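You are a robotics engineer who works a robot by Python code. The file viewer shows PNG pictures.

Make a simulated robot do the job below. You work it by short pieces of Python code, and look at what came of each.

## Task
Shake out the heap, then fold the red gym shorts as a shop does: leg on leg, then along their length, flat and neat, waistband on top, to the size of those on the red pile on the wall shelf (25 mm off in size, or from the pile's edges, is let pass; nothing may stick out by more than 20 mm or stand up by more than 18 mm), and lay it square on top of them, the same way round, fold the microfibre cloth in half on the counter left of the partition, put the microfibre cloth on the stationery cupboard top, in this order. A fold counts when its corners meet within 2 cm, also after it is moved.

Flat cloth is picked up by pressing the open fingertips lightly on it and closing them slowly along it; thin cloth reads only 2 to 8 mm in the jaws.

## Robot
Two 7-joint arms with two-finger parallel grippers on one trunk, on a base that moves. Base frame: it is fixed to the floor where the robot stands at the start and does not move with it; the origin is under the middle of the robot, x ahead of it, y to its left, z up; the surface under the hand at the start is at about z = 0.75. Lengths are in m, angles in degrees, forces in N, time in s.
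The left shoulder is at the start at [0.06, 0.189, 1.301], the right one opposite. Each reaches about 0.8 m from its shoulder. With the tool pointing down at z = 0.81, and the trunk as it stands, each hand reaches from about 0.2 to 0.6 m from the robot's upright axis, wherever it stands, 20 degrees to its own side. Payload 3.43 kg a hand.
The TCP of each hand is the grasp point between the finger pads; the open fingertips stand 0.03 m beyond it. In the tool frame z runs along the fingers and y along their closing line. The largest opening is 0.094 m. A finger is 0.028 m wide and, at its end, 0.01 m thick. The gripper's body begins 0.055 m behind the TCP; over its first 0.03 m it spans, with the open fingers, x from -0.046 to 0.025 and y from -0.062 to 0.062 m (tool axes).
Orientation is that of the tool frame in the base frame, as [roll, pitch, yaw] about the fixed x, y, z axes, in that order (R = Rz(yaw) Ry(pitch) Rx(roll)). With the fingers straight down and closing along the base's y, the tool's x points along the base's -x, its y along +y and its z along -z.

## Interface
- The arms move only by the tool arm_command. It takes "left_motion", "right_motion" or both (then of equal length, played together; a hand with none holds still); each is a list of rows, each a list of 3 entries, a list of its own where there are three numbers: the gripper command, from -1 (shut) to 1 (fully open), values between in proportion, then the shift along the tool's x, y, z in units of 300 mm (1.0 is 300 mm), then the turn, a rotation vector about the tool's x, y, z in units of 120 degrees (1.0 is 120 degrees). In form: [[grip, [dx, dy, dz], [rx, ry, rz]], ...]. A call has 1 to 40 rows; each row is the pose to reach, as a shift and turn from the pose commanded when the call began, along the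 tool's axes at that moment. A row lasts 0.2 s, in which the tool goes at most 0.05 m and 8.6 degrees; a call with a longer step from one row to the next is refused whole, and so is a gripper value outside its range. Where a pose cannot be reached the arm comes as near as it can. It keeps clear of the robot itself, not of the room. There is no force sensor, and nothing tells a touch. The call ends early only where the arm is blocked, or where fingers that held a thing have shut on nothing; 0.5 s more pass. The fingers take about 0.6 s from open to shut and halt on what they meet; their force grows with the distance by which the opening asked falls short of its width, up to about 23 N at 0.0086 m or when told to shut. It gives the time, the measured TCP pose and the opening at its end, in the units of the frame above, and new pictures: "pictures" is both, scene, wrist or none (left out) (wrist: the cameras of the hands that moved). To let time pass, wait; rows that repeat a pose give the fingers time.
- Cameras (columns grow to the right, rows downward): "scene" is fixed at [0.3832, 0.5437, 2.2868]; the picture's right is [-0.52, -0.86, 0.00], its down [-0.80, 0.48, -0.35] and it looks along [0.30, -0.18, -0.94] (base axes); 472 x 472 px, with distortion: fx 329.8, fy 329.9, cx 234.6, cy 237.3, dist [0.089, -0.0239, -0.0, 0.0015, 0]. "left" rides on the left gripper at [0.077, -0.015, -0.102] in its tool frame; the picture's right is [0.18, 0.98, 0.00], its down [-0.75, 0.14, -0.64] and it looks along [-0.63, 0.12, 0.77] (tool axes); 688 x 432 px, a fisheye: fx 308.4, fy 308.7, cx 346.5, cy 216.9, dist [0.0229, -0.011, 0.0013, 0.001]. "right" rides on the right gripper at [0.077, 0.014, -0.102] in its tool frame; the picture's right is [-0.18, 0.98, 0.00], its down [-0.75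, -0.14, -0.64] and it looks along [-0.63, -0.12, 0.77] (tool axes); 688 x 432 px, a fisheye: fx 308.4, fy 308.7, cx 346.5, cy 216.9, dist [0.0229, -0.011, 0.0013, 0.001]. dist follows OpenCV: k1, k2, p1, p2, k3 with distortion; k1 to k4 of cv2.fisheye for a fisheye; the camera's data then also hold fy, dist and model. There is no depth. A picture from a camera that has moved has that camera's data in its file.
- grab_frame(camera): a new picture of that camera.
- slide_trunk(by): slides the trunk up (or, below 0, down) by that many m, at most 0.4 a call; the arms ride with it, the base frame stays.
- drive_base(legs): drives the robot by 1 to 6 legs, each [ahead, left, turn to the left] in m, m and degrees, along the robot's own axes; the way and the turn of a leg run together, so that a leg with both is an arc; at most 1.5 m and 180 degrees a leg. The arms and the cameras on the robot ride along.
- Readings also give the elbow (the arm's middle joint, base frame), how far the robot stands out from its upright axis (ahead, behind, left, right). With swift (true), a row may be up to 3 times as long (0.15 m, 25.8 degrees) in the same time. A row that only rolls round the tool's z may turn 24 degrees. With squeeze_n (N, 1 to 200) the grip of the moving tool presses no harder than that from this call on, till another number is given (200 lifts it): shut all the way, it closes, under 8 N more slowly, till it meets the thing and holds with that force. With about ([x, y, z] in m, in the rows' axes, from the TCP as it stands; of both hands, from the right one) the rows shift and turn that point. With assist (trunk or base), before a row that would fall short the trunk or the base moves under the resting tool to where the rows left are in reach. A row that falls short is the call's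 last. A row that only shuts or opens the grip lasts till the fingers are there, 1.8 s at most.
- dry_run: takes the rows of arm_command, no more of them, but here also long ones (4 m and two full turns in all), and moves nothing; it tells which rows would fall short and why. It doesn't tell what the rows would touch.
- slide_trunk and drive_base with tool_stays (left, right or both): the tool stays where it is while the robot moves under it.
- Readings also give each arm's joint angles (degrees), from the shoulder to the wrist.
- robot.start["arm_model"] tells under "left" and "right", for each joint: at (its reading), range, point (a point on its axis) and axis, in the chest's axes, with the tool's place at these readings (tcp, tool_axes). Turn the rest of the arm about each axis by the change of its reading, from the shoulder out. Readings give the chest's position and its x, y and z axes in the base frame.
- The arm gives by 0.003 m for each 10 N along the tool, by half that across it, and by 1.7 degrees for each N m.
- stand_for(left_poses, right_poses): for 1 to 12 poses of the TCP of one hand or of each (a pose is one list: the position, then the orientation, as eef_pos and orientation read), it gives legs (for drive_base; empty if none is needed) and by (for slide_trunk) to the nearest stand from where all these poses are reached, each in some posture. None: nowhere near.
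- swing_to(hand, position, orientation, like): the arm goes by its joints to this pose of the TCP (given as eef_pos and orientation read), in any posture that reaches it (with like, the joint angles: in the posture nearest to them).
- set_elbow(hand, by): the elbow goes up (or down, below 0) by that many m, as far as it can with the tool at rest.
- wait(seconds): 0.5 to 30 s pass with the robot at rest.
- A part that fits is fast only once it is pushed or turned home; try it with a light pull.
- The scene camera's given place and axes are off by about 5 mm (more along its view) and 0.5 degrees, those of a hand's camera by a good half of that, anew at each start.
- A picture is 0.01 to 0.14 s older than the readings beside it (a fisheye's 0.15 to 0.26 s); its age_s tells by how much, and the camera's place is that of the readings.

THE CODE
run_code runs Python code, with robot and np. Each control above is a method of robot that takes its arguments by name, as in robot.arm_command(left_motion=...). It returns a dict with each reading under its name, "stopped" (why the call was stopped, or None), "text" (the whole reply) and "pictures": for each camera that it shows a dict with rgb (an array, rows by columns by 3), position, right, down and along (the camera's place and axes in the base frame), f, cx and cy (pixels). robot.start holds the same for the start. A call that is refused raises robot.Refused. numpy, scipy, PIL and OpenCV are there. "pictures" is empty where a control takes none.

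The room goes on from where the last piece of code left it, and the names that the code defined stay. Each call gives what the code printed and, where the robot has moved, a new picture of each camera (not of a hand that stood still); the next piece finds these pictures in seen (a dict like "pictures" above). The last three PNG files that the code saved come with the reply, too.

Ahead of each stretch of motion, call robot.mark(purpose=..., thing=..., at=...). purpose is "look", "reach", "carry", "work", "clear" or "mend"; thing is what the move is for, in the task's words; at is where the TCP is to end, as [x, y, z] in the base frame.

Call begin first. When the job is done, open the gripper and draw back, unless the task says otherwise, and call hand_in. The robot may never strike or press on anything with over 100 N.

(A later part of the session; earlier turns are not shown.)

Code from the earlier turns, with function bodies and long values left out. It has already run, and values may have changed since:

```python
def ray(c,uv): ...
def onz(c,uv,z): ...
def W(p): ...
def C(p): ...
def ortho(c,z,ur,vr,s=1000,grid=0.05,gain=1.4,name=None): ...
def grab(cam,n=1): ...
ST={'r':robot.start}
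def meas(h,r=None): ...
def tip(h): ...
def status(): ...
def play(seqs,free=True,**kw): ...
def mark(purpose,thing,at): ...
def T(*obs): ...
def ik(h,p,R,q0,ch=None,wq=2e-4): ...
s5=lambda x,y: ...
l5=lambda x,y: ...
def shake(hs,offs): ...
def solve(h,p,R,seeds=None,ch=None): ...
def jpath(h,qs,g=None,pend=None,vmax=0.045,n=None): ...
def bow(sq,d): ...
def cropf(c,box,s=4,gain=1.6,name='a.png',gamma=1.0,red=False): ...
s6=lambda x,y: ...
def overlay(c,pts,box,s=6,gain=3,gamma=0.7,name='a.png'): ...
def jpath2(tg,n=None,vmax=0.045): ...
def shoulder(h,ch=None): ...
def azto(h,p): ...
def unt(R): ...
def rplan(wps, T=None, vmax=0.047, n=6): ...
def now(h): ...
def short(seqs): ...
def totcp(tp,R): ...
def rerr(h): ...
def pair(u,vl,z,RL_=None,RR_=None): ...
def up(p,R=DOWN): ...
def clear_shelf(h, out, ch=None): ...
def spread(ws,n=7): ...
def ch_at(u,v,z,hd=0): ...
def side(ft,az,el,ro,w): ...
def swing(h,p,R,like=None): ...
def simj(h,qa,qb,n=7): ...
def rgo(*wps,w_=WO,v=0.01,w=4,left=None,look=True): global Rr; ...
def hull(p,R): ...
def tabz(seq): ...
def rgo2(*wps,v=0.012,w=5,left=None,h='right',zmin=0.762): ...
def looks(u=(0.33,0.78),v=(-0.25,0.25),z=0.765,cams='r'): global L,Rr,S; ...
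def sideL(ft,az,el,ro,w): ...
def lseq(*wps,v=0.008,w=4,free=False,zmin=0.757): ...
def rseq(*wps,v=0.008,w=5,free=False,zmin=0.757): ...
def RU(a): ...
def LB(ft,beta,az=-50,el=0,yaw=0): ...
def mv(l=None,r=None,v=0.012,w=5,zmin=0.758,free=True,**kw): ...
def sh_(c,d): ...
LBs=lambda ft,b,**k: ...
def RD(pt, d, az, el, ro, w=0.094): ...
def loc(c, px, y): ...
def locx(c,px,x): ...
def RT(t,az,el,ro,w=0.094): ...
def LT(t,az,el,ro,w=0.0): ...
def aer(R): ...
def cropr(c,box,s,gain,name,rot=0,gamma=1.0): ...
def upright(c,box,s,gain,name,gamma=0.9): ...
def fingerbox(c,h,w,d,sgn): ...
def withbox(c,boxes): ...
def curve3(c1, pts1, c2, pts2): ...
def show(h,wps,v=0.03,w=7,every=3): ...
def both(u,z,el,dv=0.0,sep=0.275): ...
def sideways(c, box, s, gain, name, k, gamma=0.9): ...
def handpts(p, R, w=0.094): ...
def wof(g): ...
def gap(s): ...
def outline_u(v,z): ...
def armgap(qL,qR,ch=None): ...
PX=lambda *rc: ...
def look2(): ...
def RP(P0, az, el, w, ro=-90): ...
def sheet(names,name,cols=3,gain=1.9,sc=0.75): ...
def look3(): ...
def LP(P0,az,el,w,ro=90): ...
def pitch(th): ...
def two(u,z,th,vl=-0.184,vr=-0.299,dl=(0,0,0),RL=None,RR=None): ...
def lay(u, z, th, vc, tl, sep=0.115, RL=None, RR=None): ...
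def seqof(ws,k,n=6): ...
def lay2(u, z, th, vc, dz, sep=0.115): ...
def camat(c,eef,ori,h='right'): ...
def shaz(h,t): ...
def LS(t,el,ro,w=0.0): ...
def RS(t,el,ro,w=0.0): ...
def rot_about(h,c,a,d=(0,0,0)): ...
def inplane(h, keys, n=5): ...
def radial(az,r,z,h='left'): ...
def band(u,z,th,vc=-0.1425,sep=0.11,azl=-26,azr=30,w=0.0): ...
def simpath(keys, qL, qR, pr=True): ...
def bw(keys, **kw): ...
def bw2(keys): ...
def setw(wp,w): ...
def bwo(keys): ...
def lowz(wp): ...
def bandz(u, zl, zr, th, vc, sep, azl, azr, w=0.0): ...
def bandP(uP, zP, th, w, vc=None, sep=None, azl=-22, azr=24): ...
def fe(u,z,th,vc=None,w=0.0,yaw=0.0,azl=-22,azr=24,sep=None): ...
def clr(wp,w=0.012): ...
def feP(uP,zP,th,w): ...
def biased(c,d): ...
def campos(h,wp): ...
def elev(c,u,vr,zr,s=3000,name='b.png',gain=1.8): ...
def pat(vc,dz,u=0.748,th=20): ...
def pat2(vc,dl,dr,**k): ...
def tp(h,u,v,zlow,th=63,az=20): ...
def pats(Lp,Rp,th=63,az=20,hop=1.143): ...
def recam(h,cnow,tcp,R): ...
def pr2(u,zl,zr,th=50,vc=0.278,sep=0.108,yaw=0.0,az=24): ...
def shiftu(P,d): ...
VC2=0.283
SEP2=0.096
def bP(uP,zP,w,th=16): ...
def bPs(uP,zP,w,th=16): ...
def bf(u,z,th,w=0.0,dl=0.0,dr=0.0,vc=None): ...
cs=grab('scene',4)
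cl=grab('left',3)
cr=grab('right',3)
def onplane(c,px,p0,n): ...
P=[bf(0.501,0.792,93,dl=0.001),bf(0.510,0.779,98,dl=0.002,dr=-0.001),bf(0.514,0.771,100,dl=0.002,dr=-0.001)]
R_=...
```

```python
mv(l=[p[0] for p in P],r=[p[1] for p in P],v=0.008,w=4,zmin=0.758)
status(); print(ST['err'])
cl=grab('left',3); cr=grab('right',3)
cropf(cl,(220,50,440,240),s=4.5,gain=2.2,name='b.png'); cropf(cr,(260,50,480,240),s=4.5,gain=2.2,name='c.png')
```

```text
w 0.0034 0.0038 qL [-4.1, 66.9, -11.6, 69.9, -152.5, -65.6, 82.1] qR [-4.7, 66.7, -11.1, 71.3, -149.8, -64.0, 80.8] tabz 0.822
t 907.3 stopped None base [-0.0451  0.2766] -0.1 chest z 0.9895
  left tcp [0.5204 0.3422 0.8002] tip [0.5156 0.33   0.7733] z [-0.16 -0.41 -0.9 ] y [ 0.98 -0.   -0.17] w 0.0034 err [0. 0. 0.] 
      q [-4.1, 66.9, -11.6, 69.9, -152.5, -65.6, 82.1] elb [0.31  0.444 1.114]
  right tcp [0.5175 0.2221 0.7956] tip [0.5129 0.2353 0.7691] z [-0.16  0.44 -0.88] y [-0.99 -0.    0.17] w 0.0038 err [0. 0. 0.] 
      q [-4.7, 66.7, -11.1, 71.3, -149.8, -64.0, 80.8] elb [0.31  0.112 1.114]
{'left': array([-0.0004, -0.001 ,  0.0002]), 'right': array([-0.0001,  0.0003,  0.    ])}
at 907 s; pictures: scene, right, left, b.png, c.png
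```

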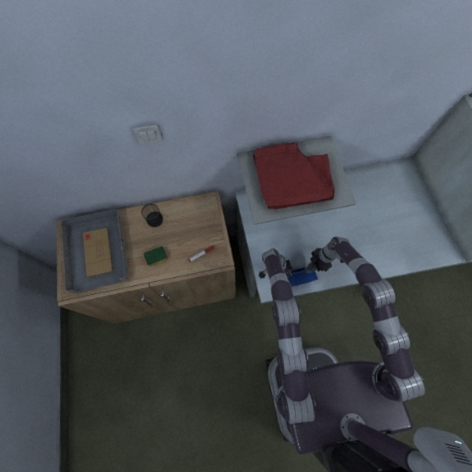

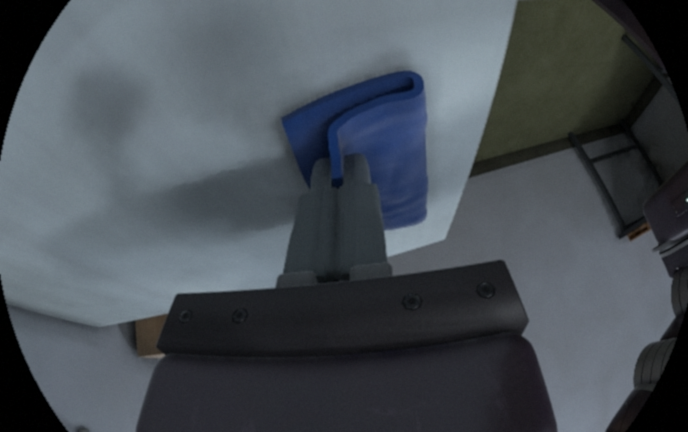

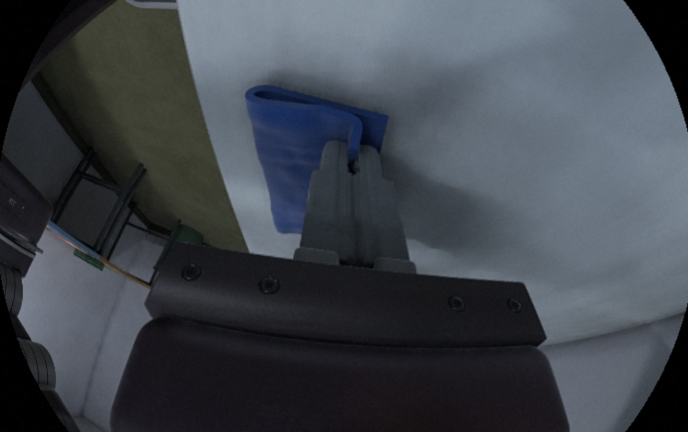

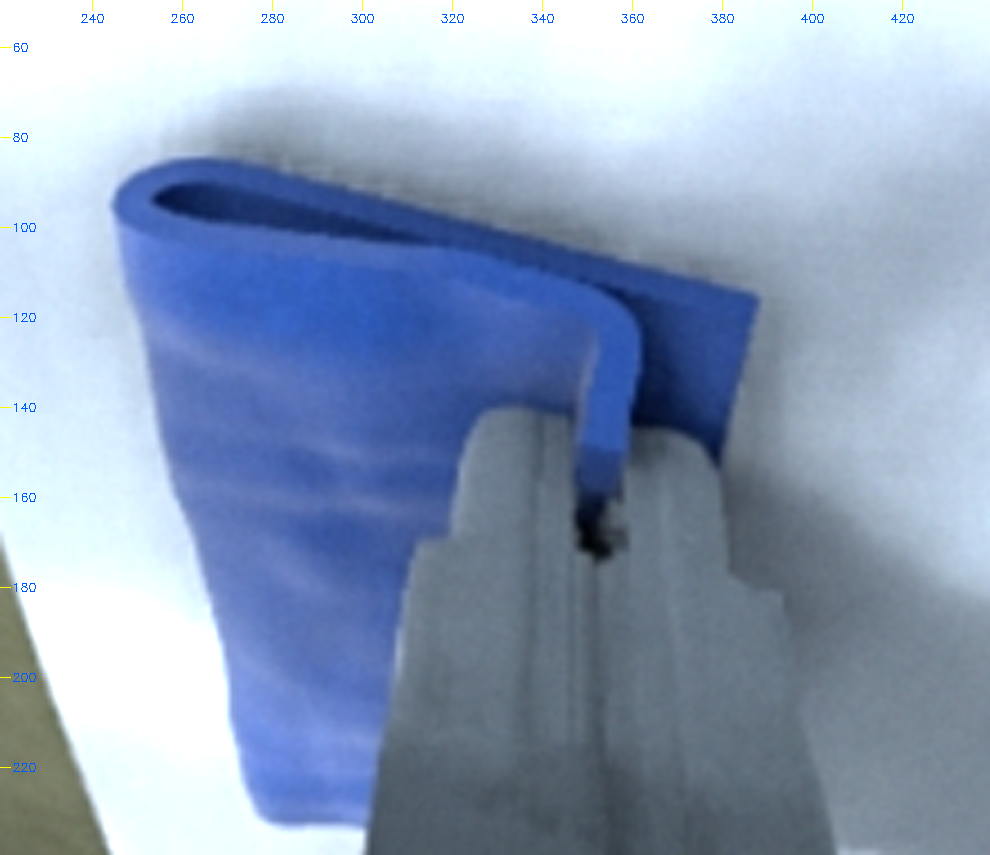

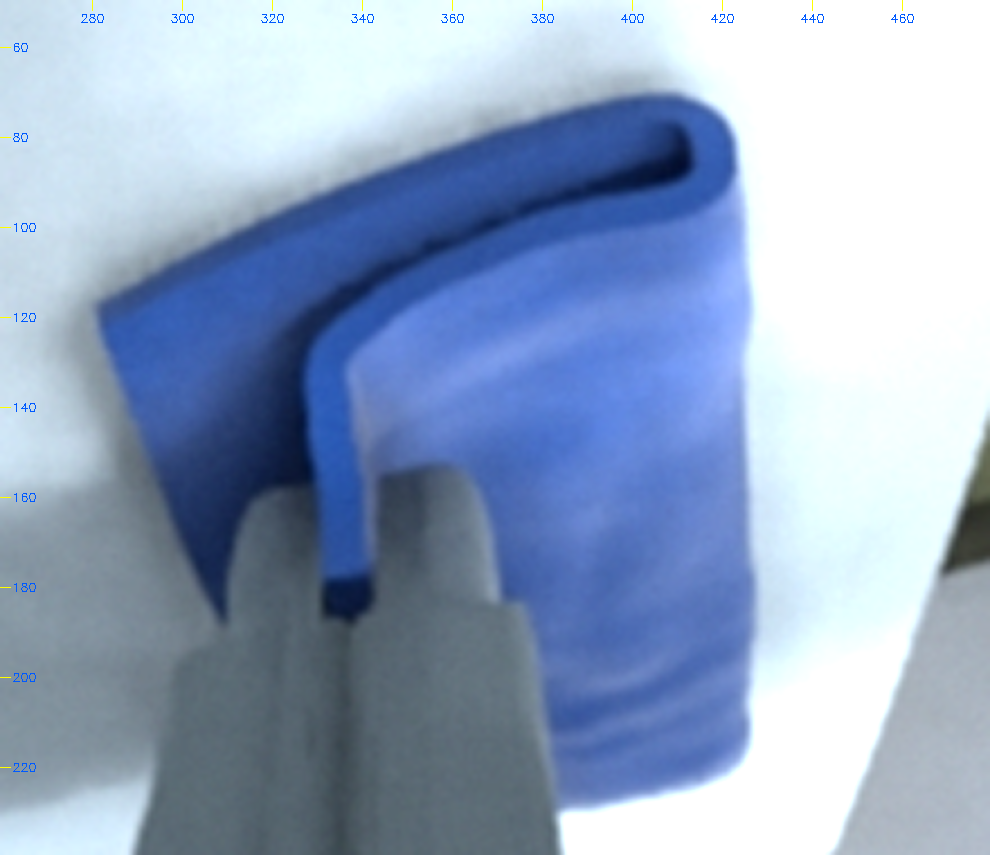

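```python
mark('clear','microfibre cloth',(0.525,0.283,0.84))
play({'left':[q[0] for q in R_],'right':[q[1] for q in R_]})
status()
cs=grab('scene',4); cl=grab('left',3); cr=grab('right',3)
cropf(cl,(200,20,440,240),s=4,gain=2.2,name='b.png'); cropf(cr,(260,20,500,240),s=4,gain=2.2,name='c.png')
```

```text
t 909.2 stopped None base [-0.045   0.2766] -0.1 chest z 0.9895
  left tcp [0.5259 0.3431 0.8393] tip [0.5298 0.331  0.8121] z [ 0.13 -0.4  -0.91] y [0.99 0.   0.14] w 0.0289 err [0. 0. 0.] 
      q [-4.7, 51.8, -8.6, 88.4, -145.6, -43.8, 68.9] elb [0.273 0.443 1.18 ]
  right tcp [0.5265 0.222  0.8349] tip [0.5301 0.235  0.8081] z [ 0.12  0.43 -0.89] y [-0.99 -0.   -0.13] w 0.0262 err [0. 0. 0.] 
      q [-5.3, 52.9, -8.5, 87.6, -142.7, -44.2, 67.0] elb [0.277 0.112 1.175]
at 909 s; pictures: scene, right, left, b.png, c.png
```

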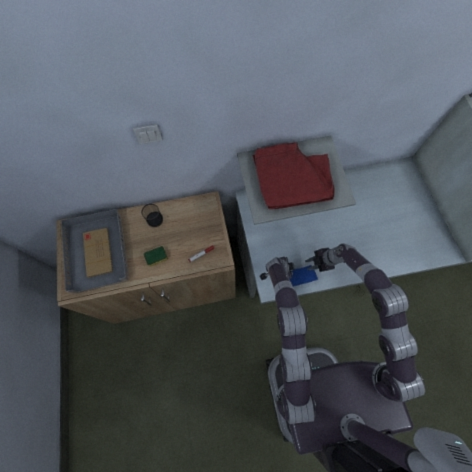

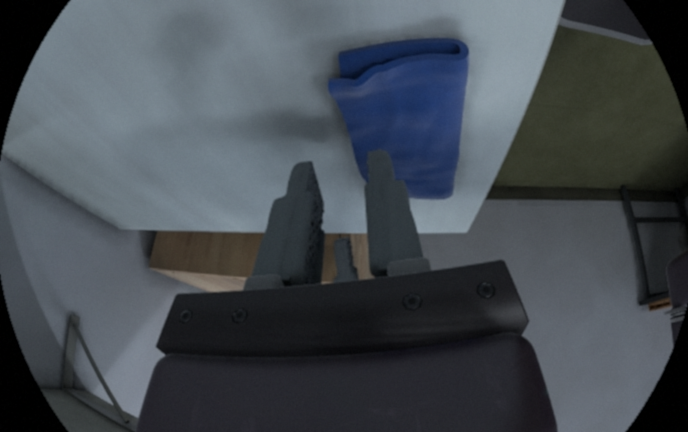

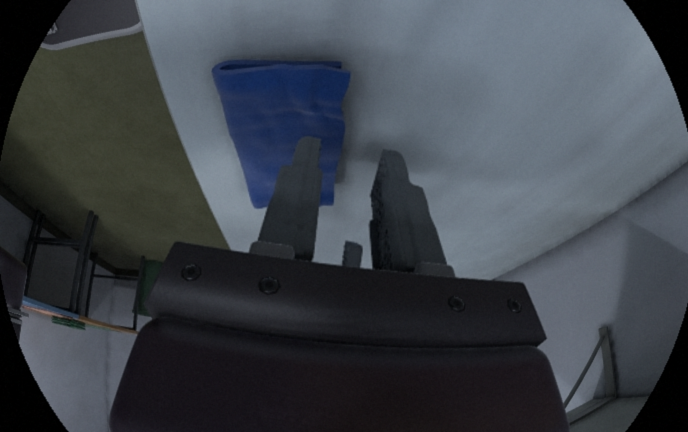

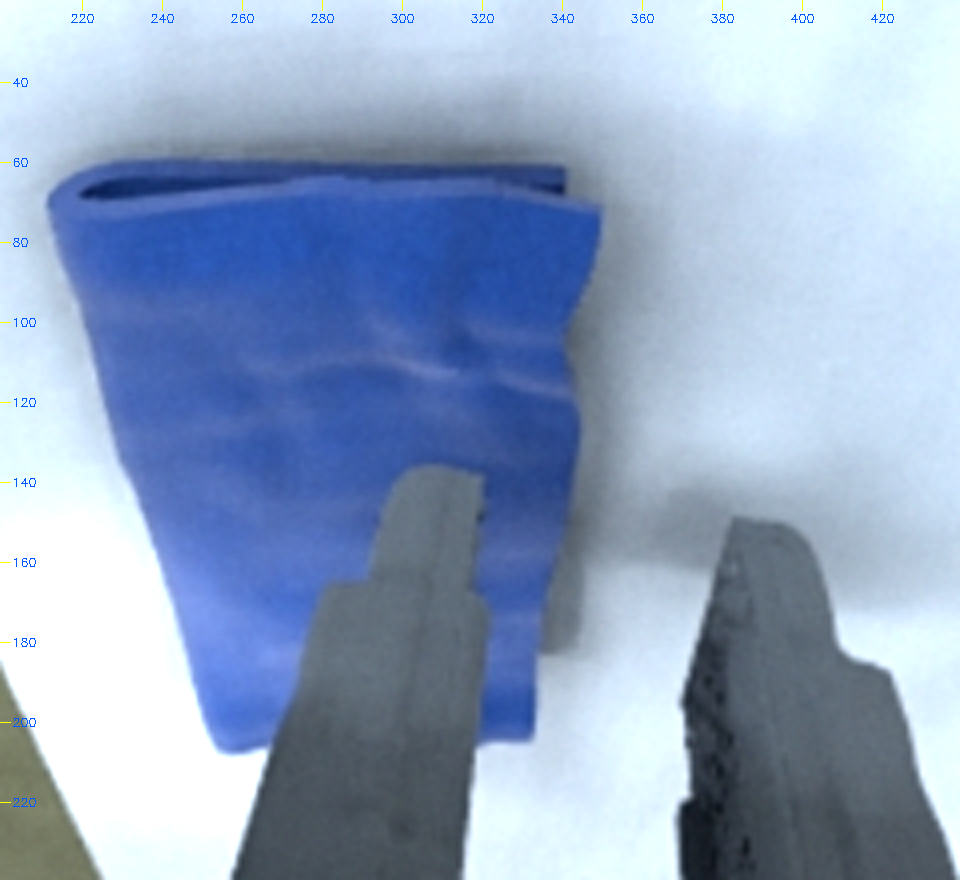

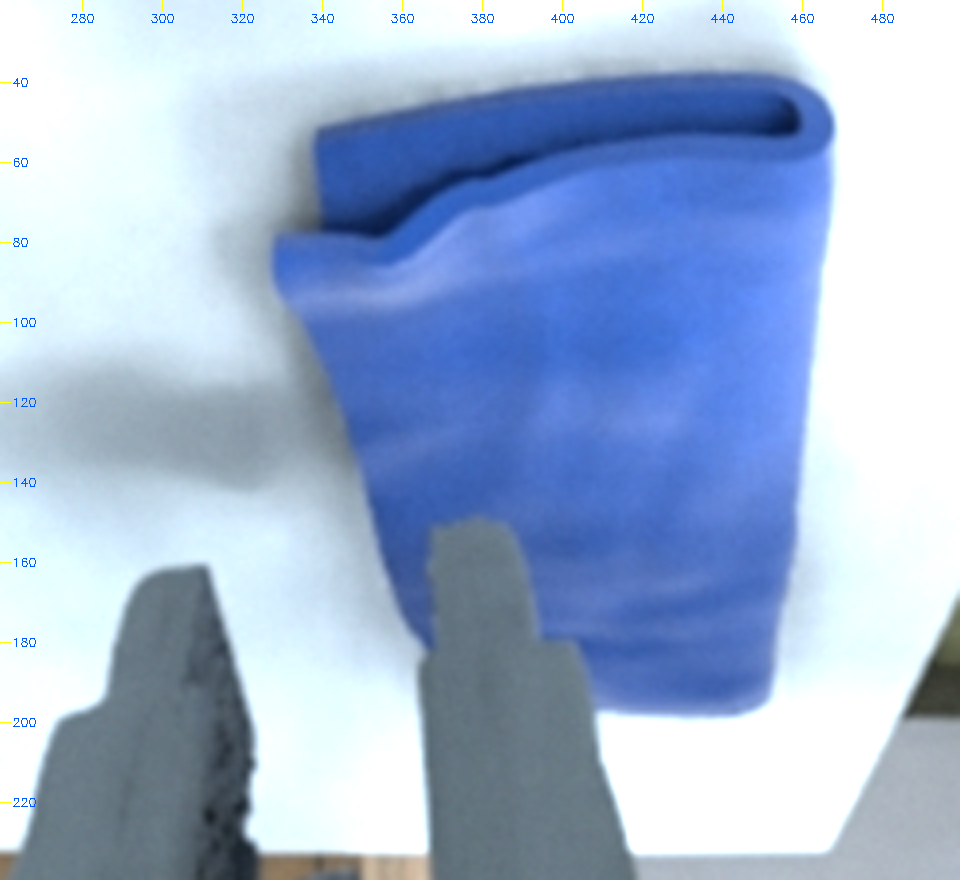

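```python
tR=T((cr,(328.5,80)),(cl,(332,204)))[0]; lR=C(onz(cr,(338.5,53),0.752))[0]
tL=C(onz(cl,(349.5,71),0.766))[0]; lL=C(onz(cl,(341,62),0.757))[0]
print(tR,lR,np.linalg.norm(tR-lR)); print(tL,lL,np.linalg.norm(tL-lL))
print('fold L',C(onz(cl,(212,70),0.762)),'fold R',C(onz(cr,(468,52),0.757)))
mark('work','microfibre cloth: slide the fold to the counter edge',(0.497,0.28,0.79))
SP=0.094
P=[pr2(0.520,0.782,0.776,th=62,vc=0.279,yaw=3.4,sep=SP),pr2(0.516,0.768,0.762,th=56,vc=0.279,yaw=3.4,sep=SP)]
mv(l=[p[0] for p in P],r=[p[1] for p in P],v=0.015,w=6,zmin=0.758)
Q=[pr2(0.515,0.760,0.754,th=56,vc=0.279,yaw=3.4,sep=SP),pr2(0.515,0.7555,0.7495,th=56,vc=0.279,yaw=3.4,sep=SP)]
play({'left':[q[0] for q in Q],'right':[q[1] for q in Q]})
status(); print(ST['err'])
```

```text
[0.5385 0.2117 0.7689] [0.5326 0.2071 0.752 ] 0.018488864040807445
[0.5296 0.3546 0.766 ] [0.5257 0.3536 0.757 ] 0.009855537471600877
fold L [[0.4558 0.3489 0.762 ]] fold R [[0.4652 0.2061 0.757 ]]
w 0.0 0.0 qL [-6.4, 35.9, 16.2, 104.1, -61.1, -23.8, -25.7] qR [-6.2, 38.5, 14.9, 103.3, -60.9, -26.0, -26.2] tabz 0.792
t 911.5 stopped None base [-0.0451  0.2766] -0.1 chest z 0.9921
  left tcp [0.498  0.3382 0.7898] tip [0.5134 0.326  0.7672] z [ 0.51 -0.41 -0.75] y [0.83 0.01 0.56] w 0.0 err [0. 0. 0.] 
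      q [-6.6, 36.3, 18.6, 102.8, -56.2, -24.6, -30.2] elb [0.257 0.437 1.183]
  right tcp [0.5027 0.2188 0.783 ] tip [0.5179 0.232  0.7608] z [ 0.51  0.44 -0.74] y [-0.83  0.   -0.56] w 0.0 err [0. 0. 0.] 
      q [-6.1, 39.6, 16.5, 102.2, -58.1, -26.9, -29.4] elb [0.266 0.115 1.175]
{'left': array([0.0011, 0.    , 0.0013]), 'right': array([ 0.    , -0.0001,  0.0005])}
at 912 s; pictures: scene, right, left
```

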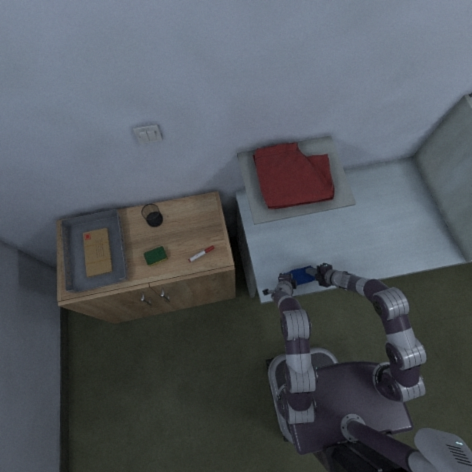

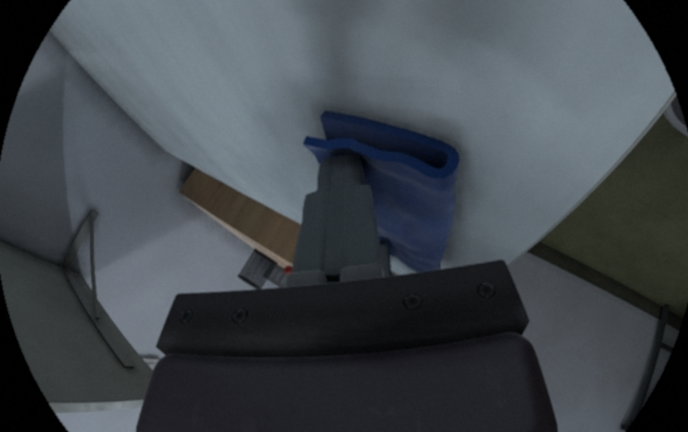

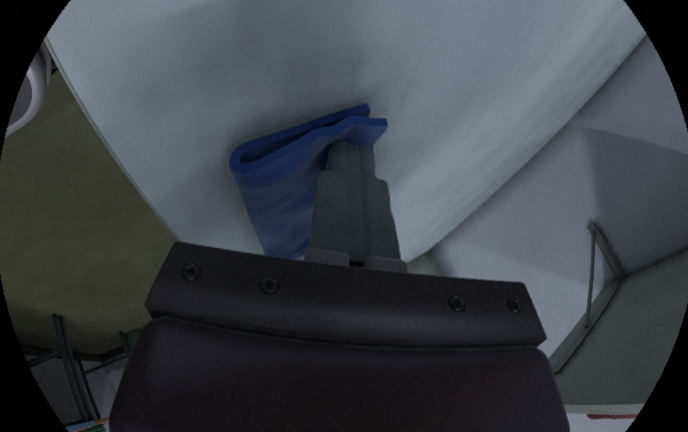

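```python
us=[0.512,0.502,0.49,0.477,0.464,0.454,0.448]
Q=[pr2(u,0.7555,0.749,th=56,vc=0.279,yaw=3.4-5.0*(0.515-u)/0.067,sep=SP) for u in us]
mark('work','microfibre cloth: slide the fold to the counter edge',(0.433,0.279,0.787))
play({'left':[q[0] for q in Q],'right':[q[1] for q in Q]})
status(); print(ST['err'])
cs=grab('scene',4); cl=grab('left',3); cr=grab('right',3)
cropf(cl,(200,60,440,260),s=4,gain=2.2,name='b.png'); cropf(cr,(260,60,500,260),s=4,gain=2.2,name='c.png')
```

```text
t 913.3 stopped None base [-0.0451  0.2766] -0.1 chest z 0.9919
  left tcp [0.4341 0.3381 0.7889] tip [0.4497 0.3261 0.7662] z [ 0.52 -0.4  -0.76] y [0.83 0.   0.56] w 0.0 err [0. 0. 0.] 
      q [-8.2, 25.4, 29.1, 111.9, -40.5, -29.8, -46.2] elb [0.23  0.434 1.2  ]
  right tcp [0.4314 0.2191 0.7832] tip [0.4466 0.232  0.7608] z [ 0.51  0.43 -0.75] y [-0.83  0.   -0.56] w 0.0 err [0. 0. 0.] 
      q [-7.9, 28.2, 26.9, 113.1, -42.2, -32.3, -45.5] elb [0.238 0.118 1.195]
{'left': array([ 0.0002, -0.0001,  0.0004]), 'right': array([-0.0002,  0.0002,  0.0012])}
at 913 s; pictures: scene, right, left, b.png, c.png
```

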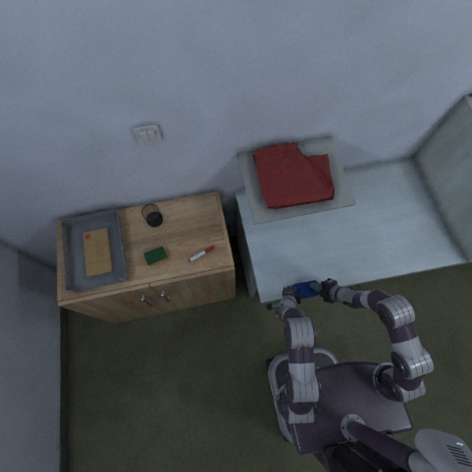

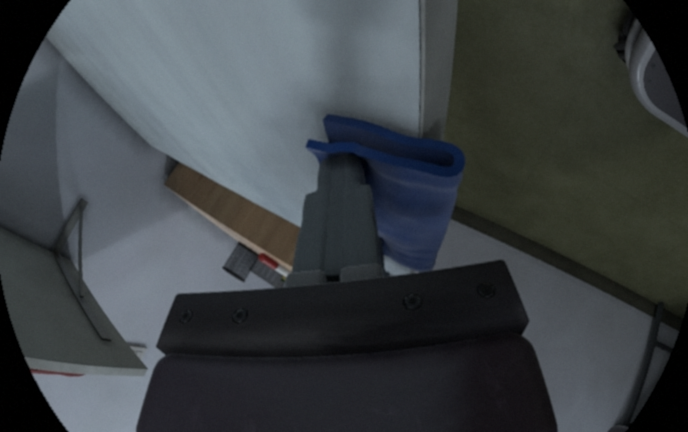

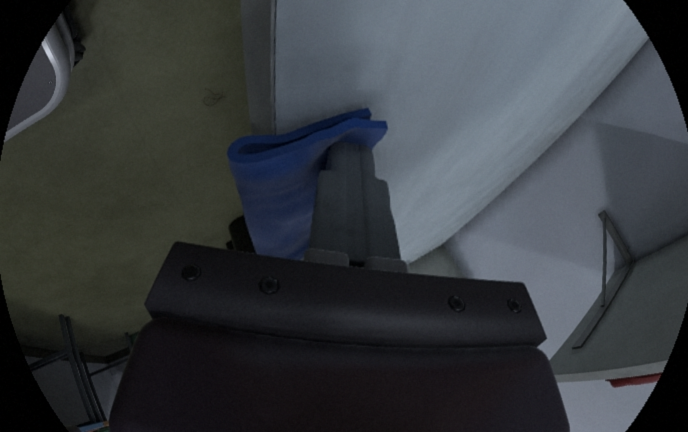

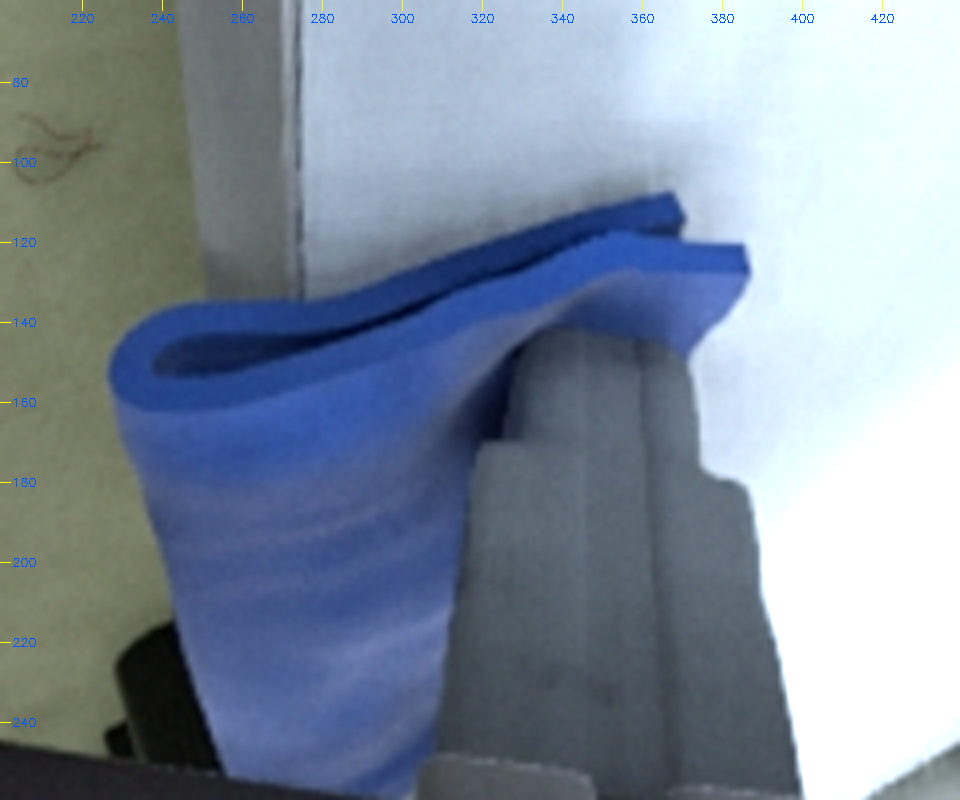

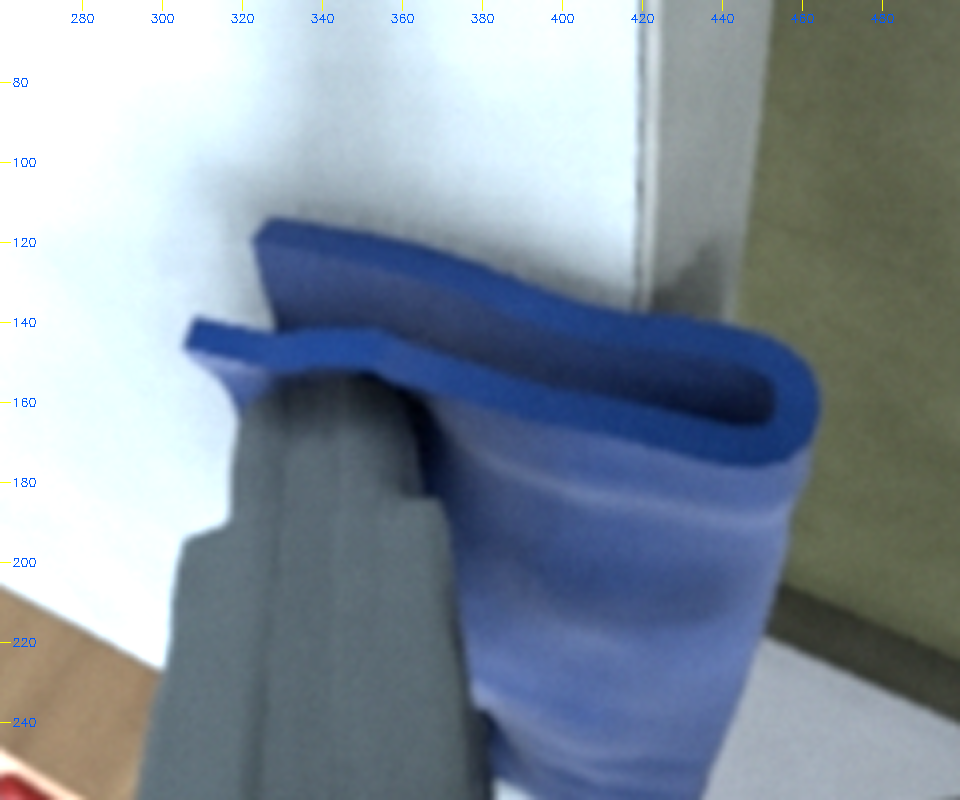

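```python
mark('reach','microfibre cloth: fold edge',(0.42,0.28,0.825))
P=[pr2(0.448,0.772,0.766,th=56,vc=0.279,yaw=-1.6,sep=SP),pr2(0.445,0.795,0.789,th=54,vc=0.279,sep=SP)]
mv(l=[p[0] for p in P],r=[p[1] for p in P],v=0.014,w=6,zmin=0.758)
status()
cs=grab('scene',4); cl=grab('left',3); cr=grab('right',3)
cropf(cl,(200,40,440,240),s=4,gain=2.2,name='b.png'); cropf(cr,(260,40,500,240),s=4,gain=2.2,name='c.png')
```

```text
w 0.0 0.0 qL [-7.9, 19.7, 26.5, 116.6, -44.7, -28.5, -42.1] qR [-7.6, 22.7, 24.3, 117.0, -46.0, -30.7, -41.5] tabz 0.843
t 914.4 stopped None base [-0.0451  0.2766] -0.1 chest z 0.9919
  left tcp [0.4278 0.3388 0.826 ] tip [0.4438 0.3265 0.8038] z [ 0.53 -0.41 -0.74] y [0.81 0.   0.58] w 0.0 err [0. 0. 0.] 
      q [-7.9, 19.7, 26.5, 116.6, -44.7, -28.5, -42.1] elb [0.205 0.439 1.227]
  right tcp [0.4295 0.219  0.8205] tip [0.4452 0.2323 0.7986] z [ 0.52  0.44 -0.73] y [-0.81  0.   -0.58] w 0.0 err [0. 0. 0.] 
      q [-7.6, 22.7, 24.3, 117.0, -46.0, -30.7, -41.5] elb [0.214 0.114 1.222]
at 914 s; pictures: scene, right, left, b.png, c.png
```

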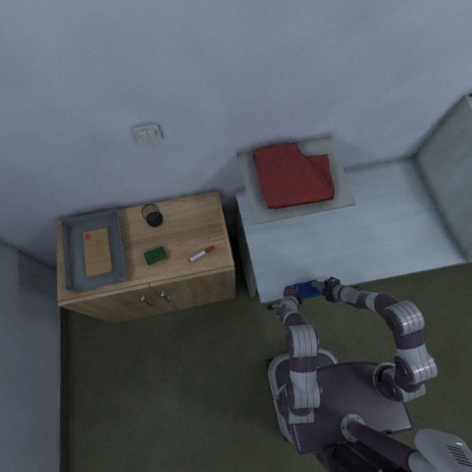

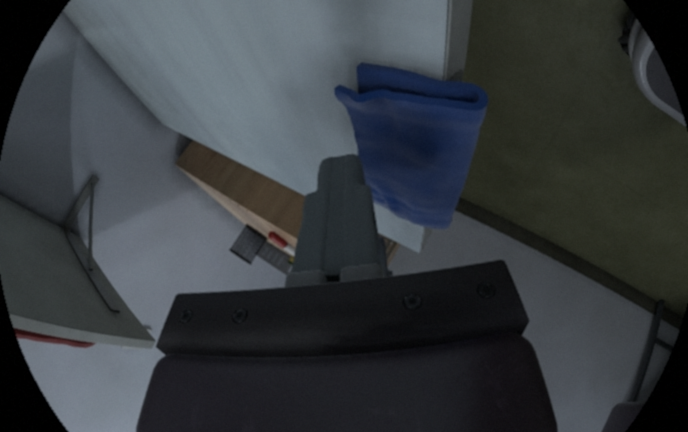

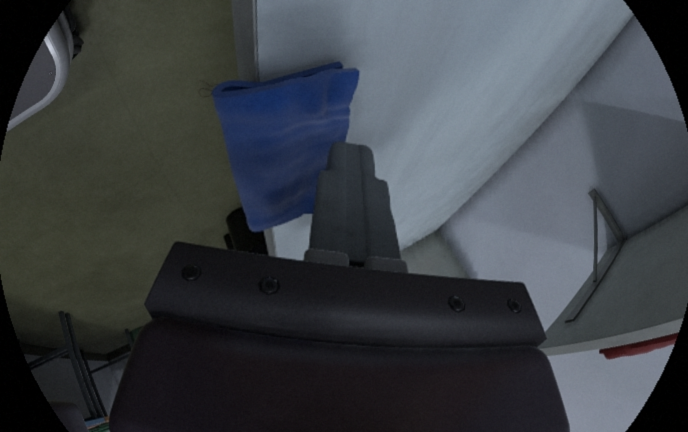

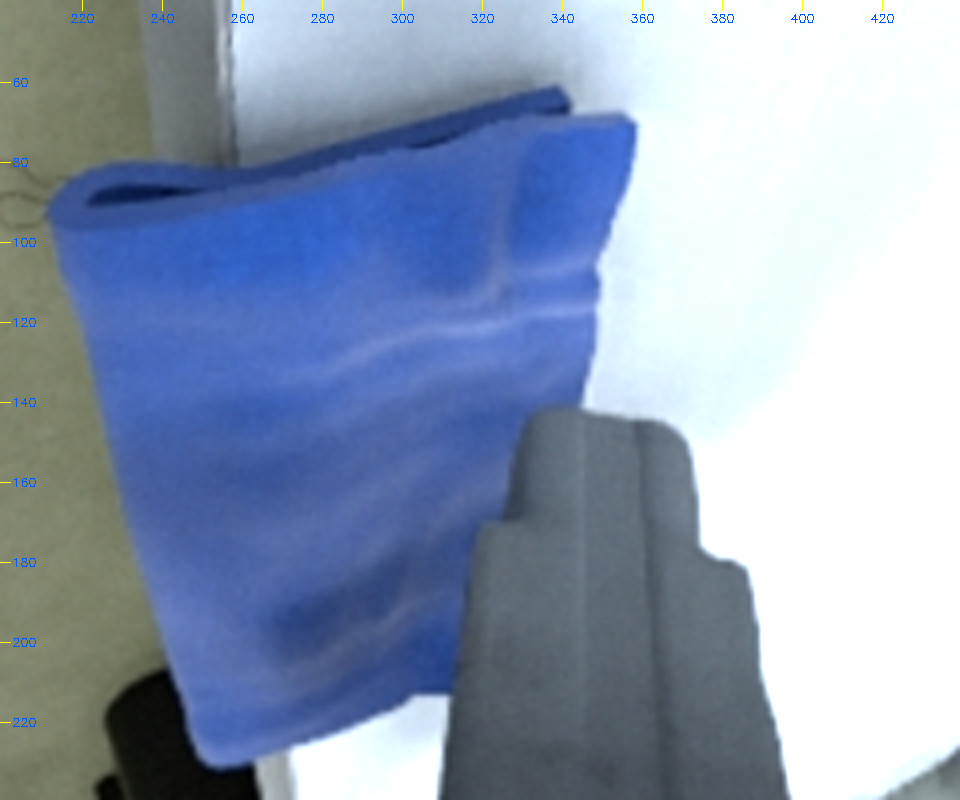

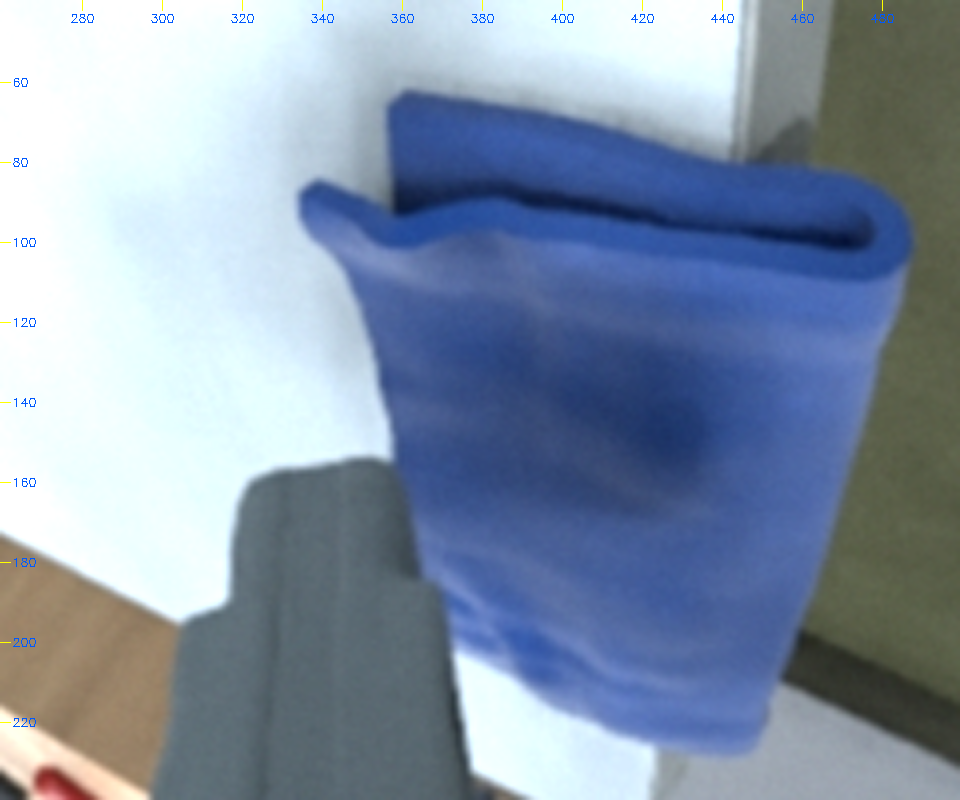

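```python
print(C(onz(cr,(336,89),0.766)),C(onz(cr,(359,64),0.751)))
def rp(u,v,z,th=56,az=26):
    return tp('right',u,v,z,th,az)
print(lowz(rp(0.473,0.226,0.75)))
mark('work','microfibre cloth: pat the corner flat',(0.458,0.213,0.78))
Rq=[rp(0.458,0.229,0.788),rp(0.470,0.226,0.780),rp(0.472,0.226,0.768),rp(0.472,0.226,0.757),rp(0.472,0.226,0.750),rp(0.472,0.226,0.748),rp(0.472,0.226,0.748)]
play({'right':Rq}); print(ST['err'])
cr=grab('right',2); cropf(cr,(260,60,500,260),s=4,gain=2.2,name='b.png')
play({'right':[rp(0.472,0.226,0.760),rp(0.468,0.227,0.778),rp(0.456,0.229,0.788),rp(0.445,0.232,0.789,54)]})
status()
cr=grab('right',3); cropf(cr,(260,40,500,240),s=4,gain=2.2,name='c.png')
```

```text
[[0.4678 0.216  0.766 ]] [[0.4611 0.2086 0.751 ]]
[0.4681 0.2134 0.75  ]
{'right': array([-0.0001,  0.0004, -0.0002])}
t 917.3 stopped None base [-0.0451  0.2766] -0.1 chest z 0.9919
  left tcp [0.4278 0.3386 0.8263] tip [0.4438 0.3263 0.8041] z [ 0.53 -0.41 -0.74] y [0.81 0.   0.58] w 0.0 err [-0.     -0.0002  0.0003] 
      q [-7.9, 19.7, 26.5, 116.5, -44.8, -28.5, -42.0] elb [0.205 0.439 1.227]
  right tcp [0.4292 0.2183 0.8221] tip [0.445  0.2314 0.8003] z [ 0.53  0.44 -0.73] y [-0.81  0.   -0.59] w 0.0 err [0. 0. 0.] 
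      q [-7.6, 21.9, 25.2, 116.8, -45.6, -30.7, -42.0] elb [0.212 0.113 1.222]
at 917 s; pictures: scene, b.png, c.png
```

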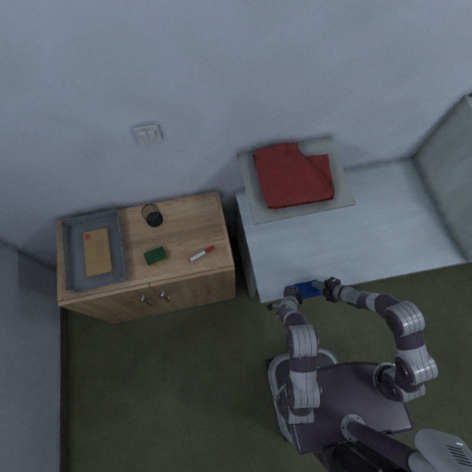

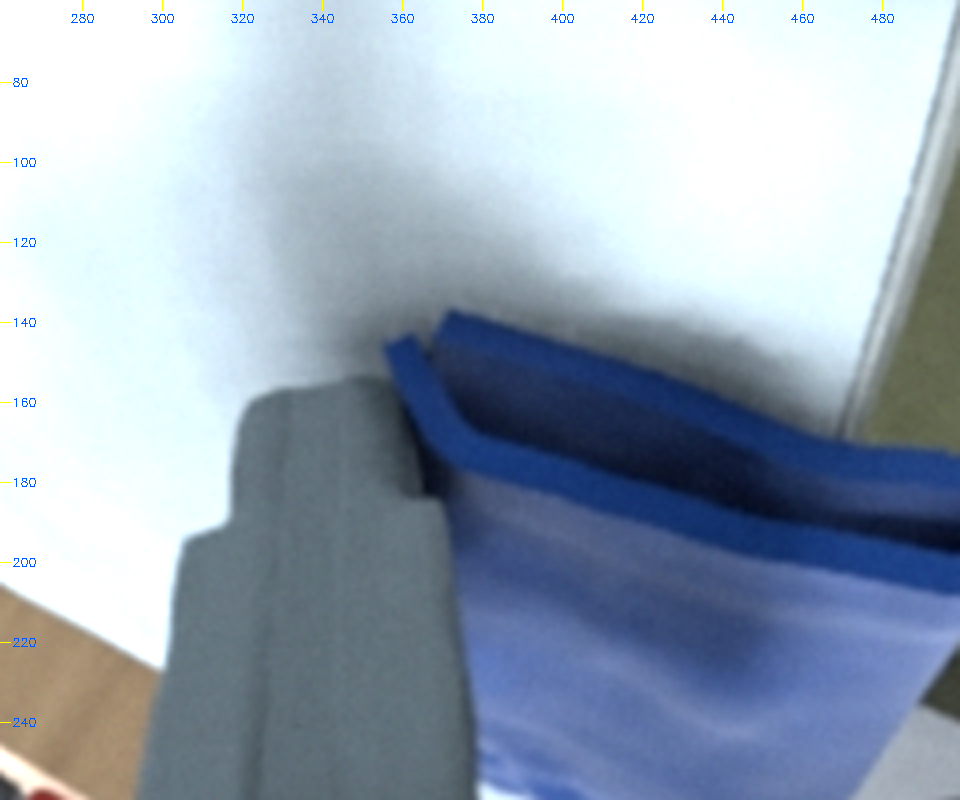

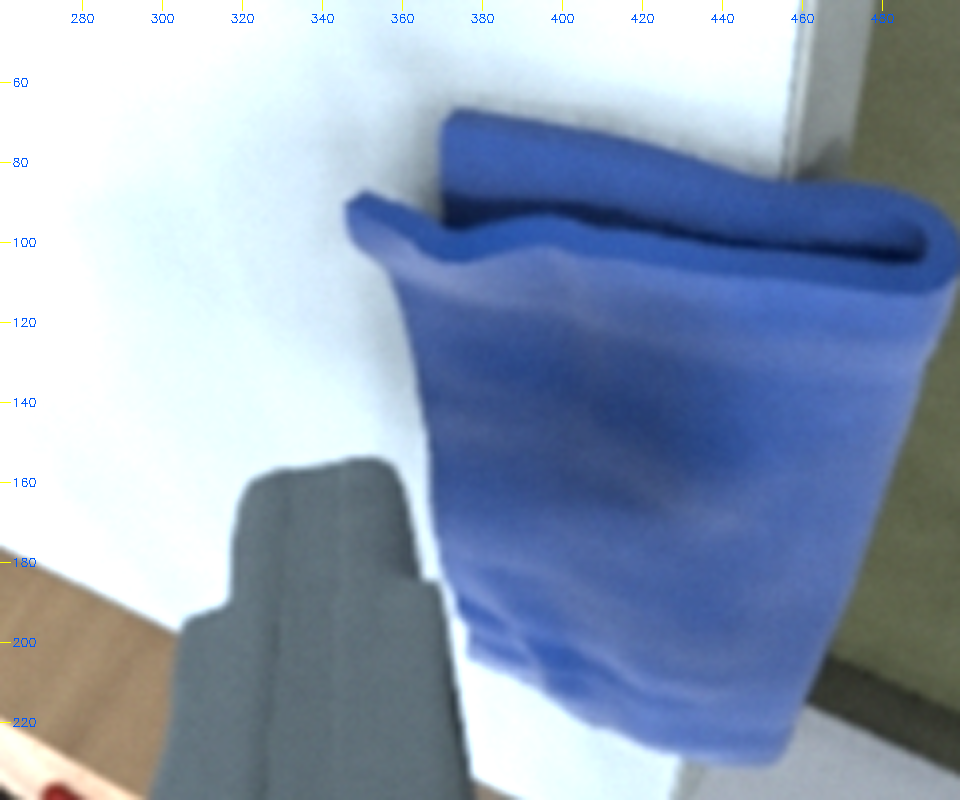

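```python
VC2=0.281; SEP2=0.096
mark('reach','microfibre cloth: fold edge',(0.385,0.281,0.825))
P=[bf(0.41,0.805,44,w=0.055)]
mv(l=[p[0] for p in P],r=[p[1] for p in P],v=0.014,w=6,zmin=0.758)
status()
cl=grab('left',3); cr=grab('right',3)
cropf(cl,(220,20,460,240),s=4,gain=2.2,name='b.png'); cropf(cr,(240,20,480,240),s=4,gain=2.2,name='c.png')
```

```text
w 0.0543 0.0543 qL [-9.9, 11.2, 39.5, 122.1, -24.3, -43.9, -65.1] qR [-10.0, 14.5, 37.6, 122.6, -25.9, -46.6, -64.2] tabz 0.869
t 918.3 stopped None base [-0.0451  0.2766] -0.1 chest z 0.9919
  left tcp [0.3911 0.3404 0.8266] tip [0.4108 0.3283 0.8075] z [ 0.66 -0.4  -0.64] y [ 0.69 -0.    0.72] w 0.0543 err [0. 0. 0.] 
      q [-9.9, 11.2, 39.5, 122.1, -24.3, -43.9, -65.1] elb [0.189 0.435 1.222]
  right tcp [0.3904 0.2195 0.8212] tip [0.4098 0.2326 0.8024] z [ 0.65  0.44 -0.63] y [-0.7   0.   -0.72] w 0.0543 err [0. 0. 0.] 
      q [-10.0, 14.5, 37.6, 122.6, -25.9, -46.6, -64.2] elb [0.198 0.119 1.216]
at 918 s; pictures: scene, right, left, b.png, c.png
```

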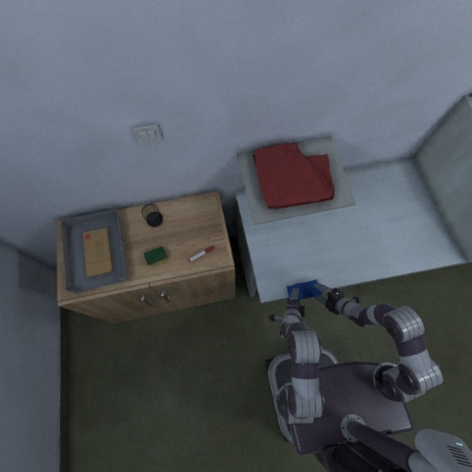

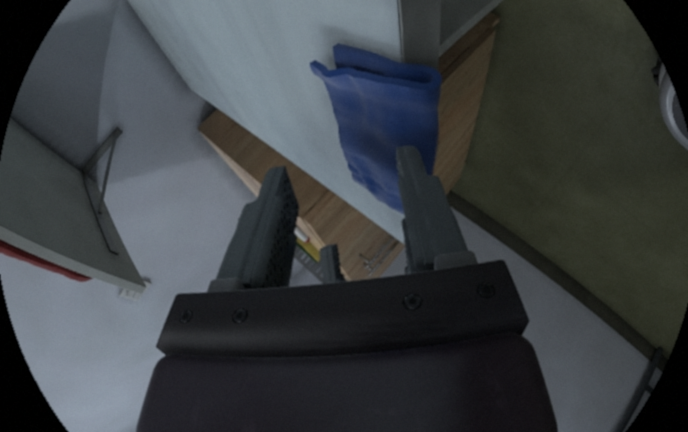

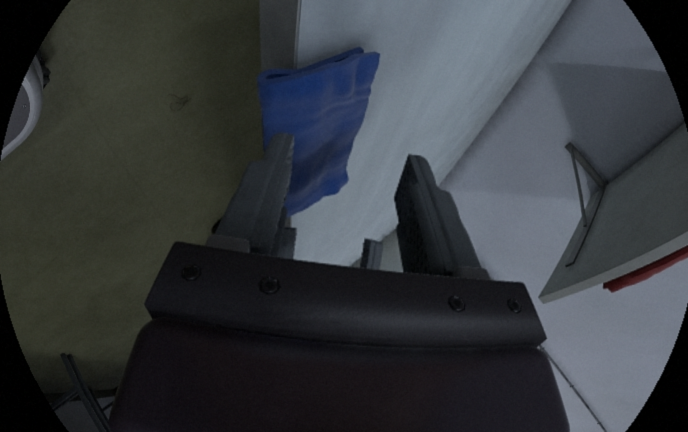

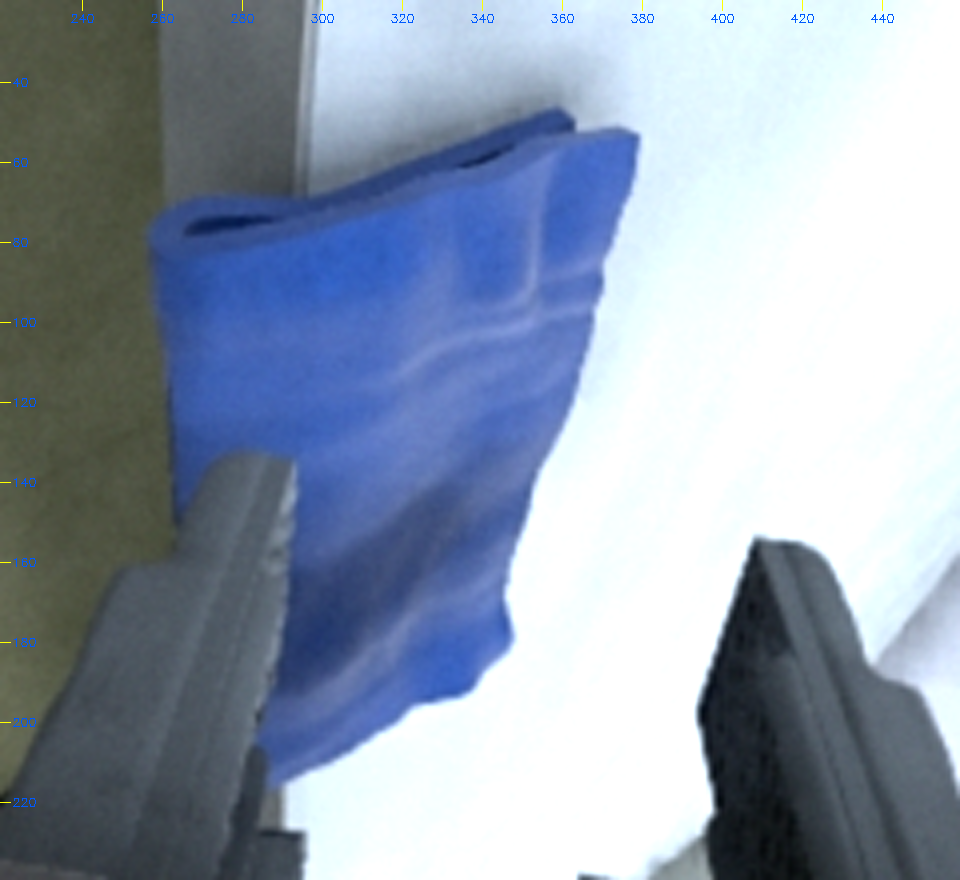

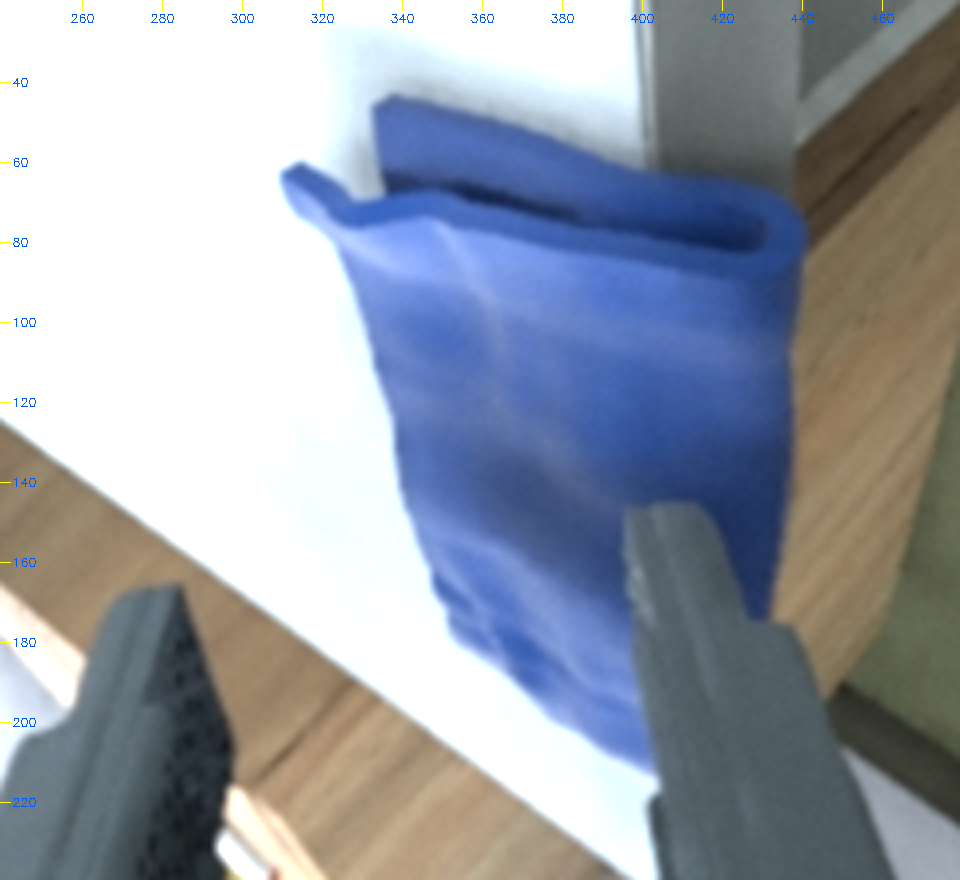

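```python
r0=recam('right',cr,(0.4292,0.2183,0.8221),rp(0.445,0.232,0.789,54)[1])
a=T((cr,(312.3,62)),(r0,(349,90))); b=T((cr,(335.5,44.5)),(r0,(372.5,68.5)))
print(a,b,np.linalg.norm(a[0]-b[0]))
a2=T((cr,(312.3,62)),(cl,(346.5,181))); print(a2)
for z in (0.7485,0.751): 
    l=C(onz(cr,(335.5,44.5),z))[0]; print(z,l,[ (zz,np.round(C(onz(cr,(312.3,62),zz))[0]-l,4),round(np.linalg.norm(C(onz(cr,(312.3,62),zz))[0]-l),4)) for zz in (z+0.008,z+0.012,z+0.016)])
print('fold ends',T((cl,(257,78)),(cr,(432,215))),C(onz(cr,(441,78),0.748)))
```

```text
(array([0.4557, 0.2068, 0.7719]), [0.0007, 0.0007]) (array([0.4495, 0.2017, 0.7584]), [0.0007, 0.0007]) 0.015686396897611133
(array([0.4664, 0.2138, 0.7682]), [0.0033, 0.0033])
0.7485 [0.4609 0.2109 0.7485] [(0.7565000000000001, array([0.0169, 0.0142, 0.008 ]), np.float64(0.0235)), (0.7605000000000001, array([0.011 , 0.0091, 0.012 ]), np.float64(0.0187)), (0.7645000000000001, array([0.0051, 0.0041, 0.016 ]), np.float64(0.0173))]
0.751 [0.4579 0.2084 0.751 ] [(0.759, array([0.0162, 0.0136, 0.008 ]), np.float64(0.0226)), (0.763, array([0.0103, 0.0085, 0.012 ]), np.float64(0.018)), (0.767, array([0.0044, 0.0035, 0.016 ]), np.float64(0.0169))]
fold ends (array([0.3893, 0.3543, 0.7508]), [0.0058, 0.0058]) [[0.3916 0.2051 0.748 ]]
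at 918 s; pictures: none, as the robot has not moved
```

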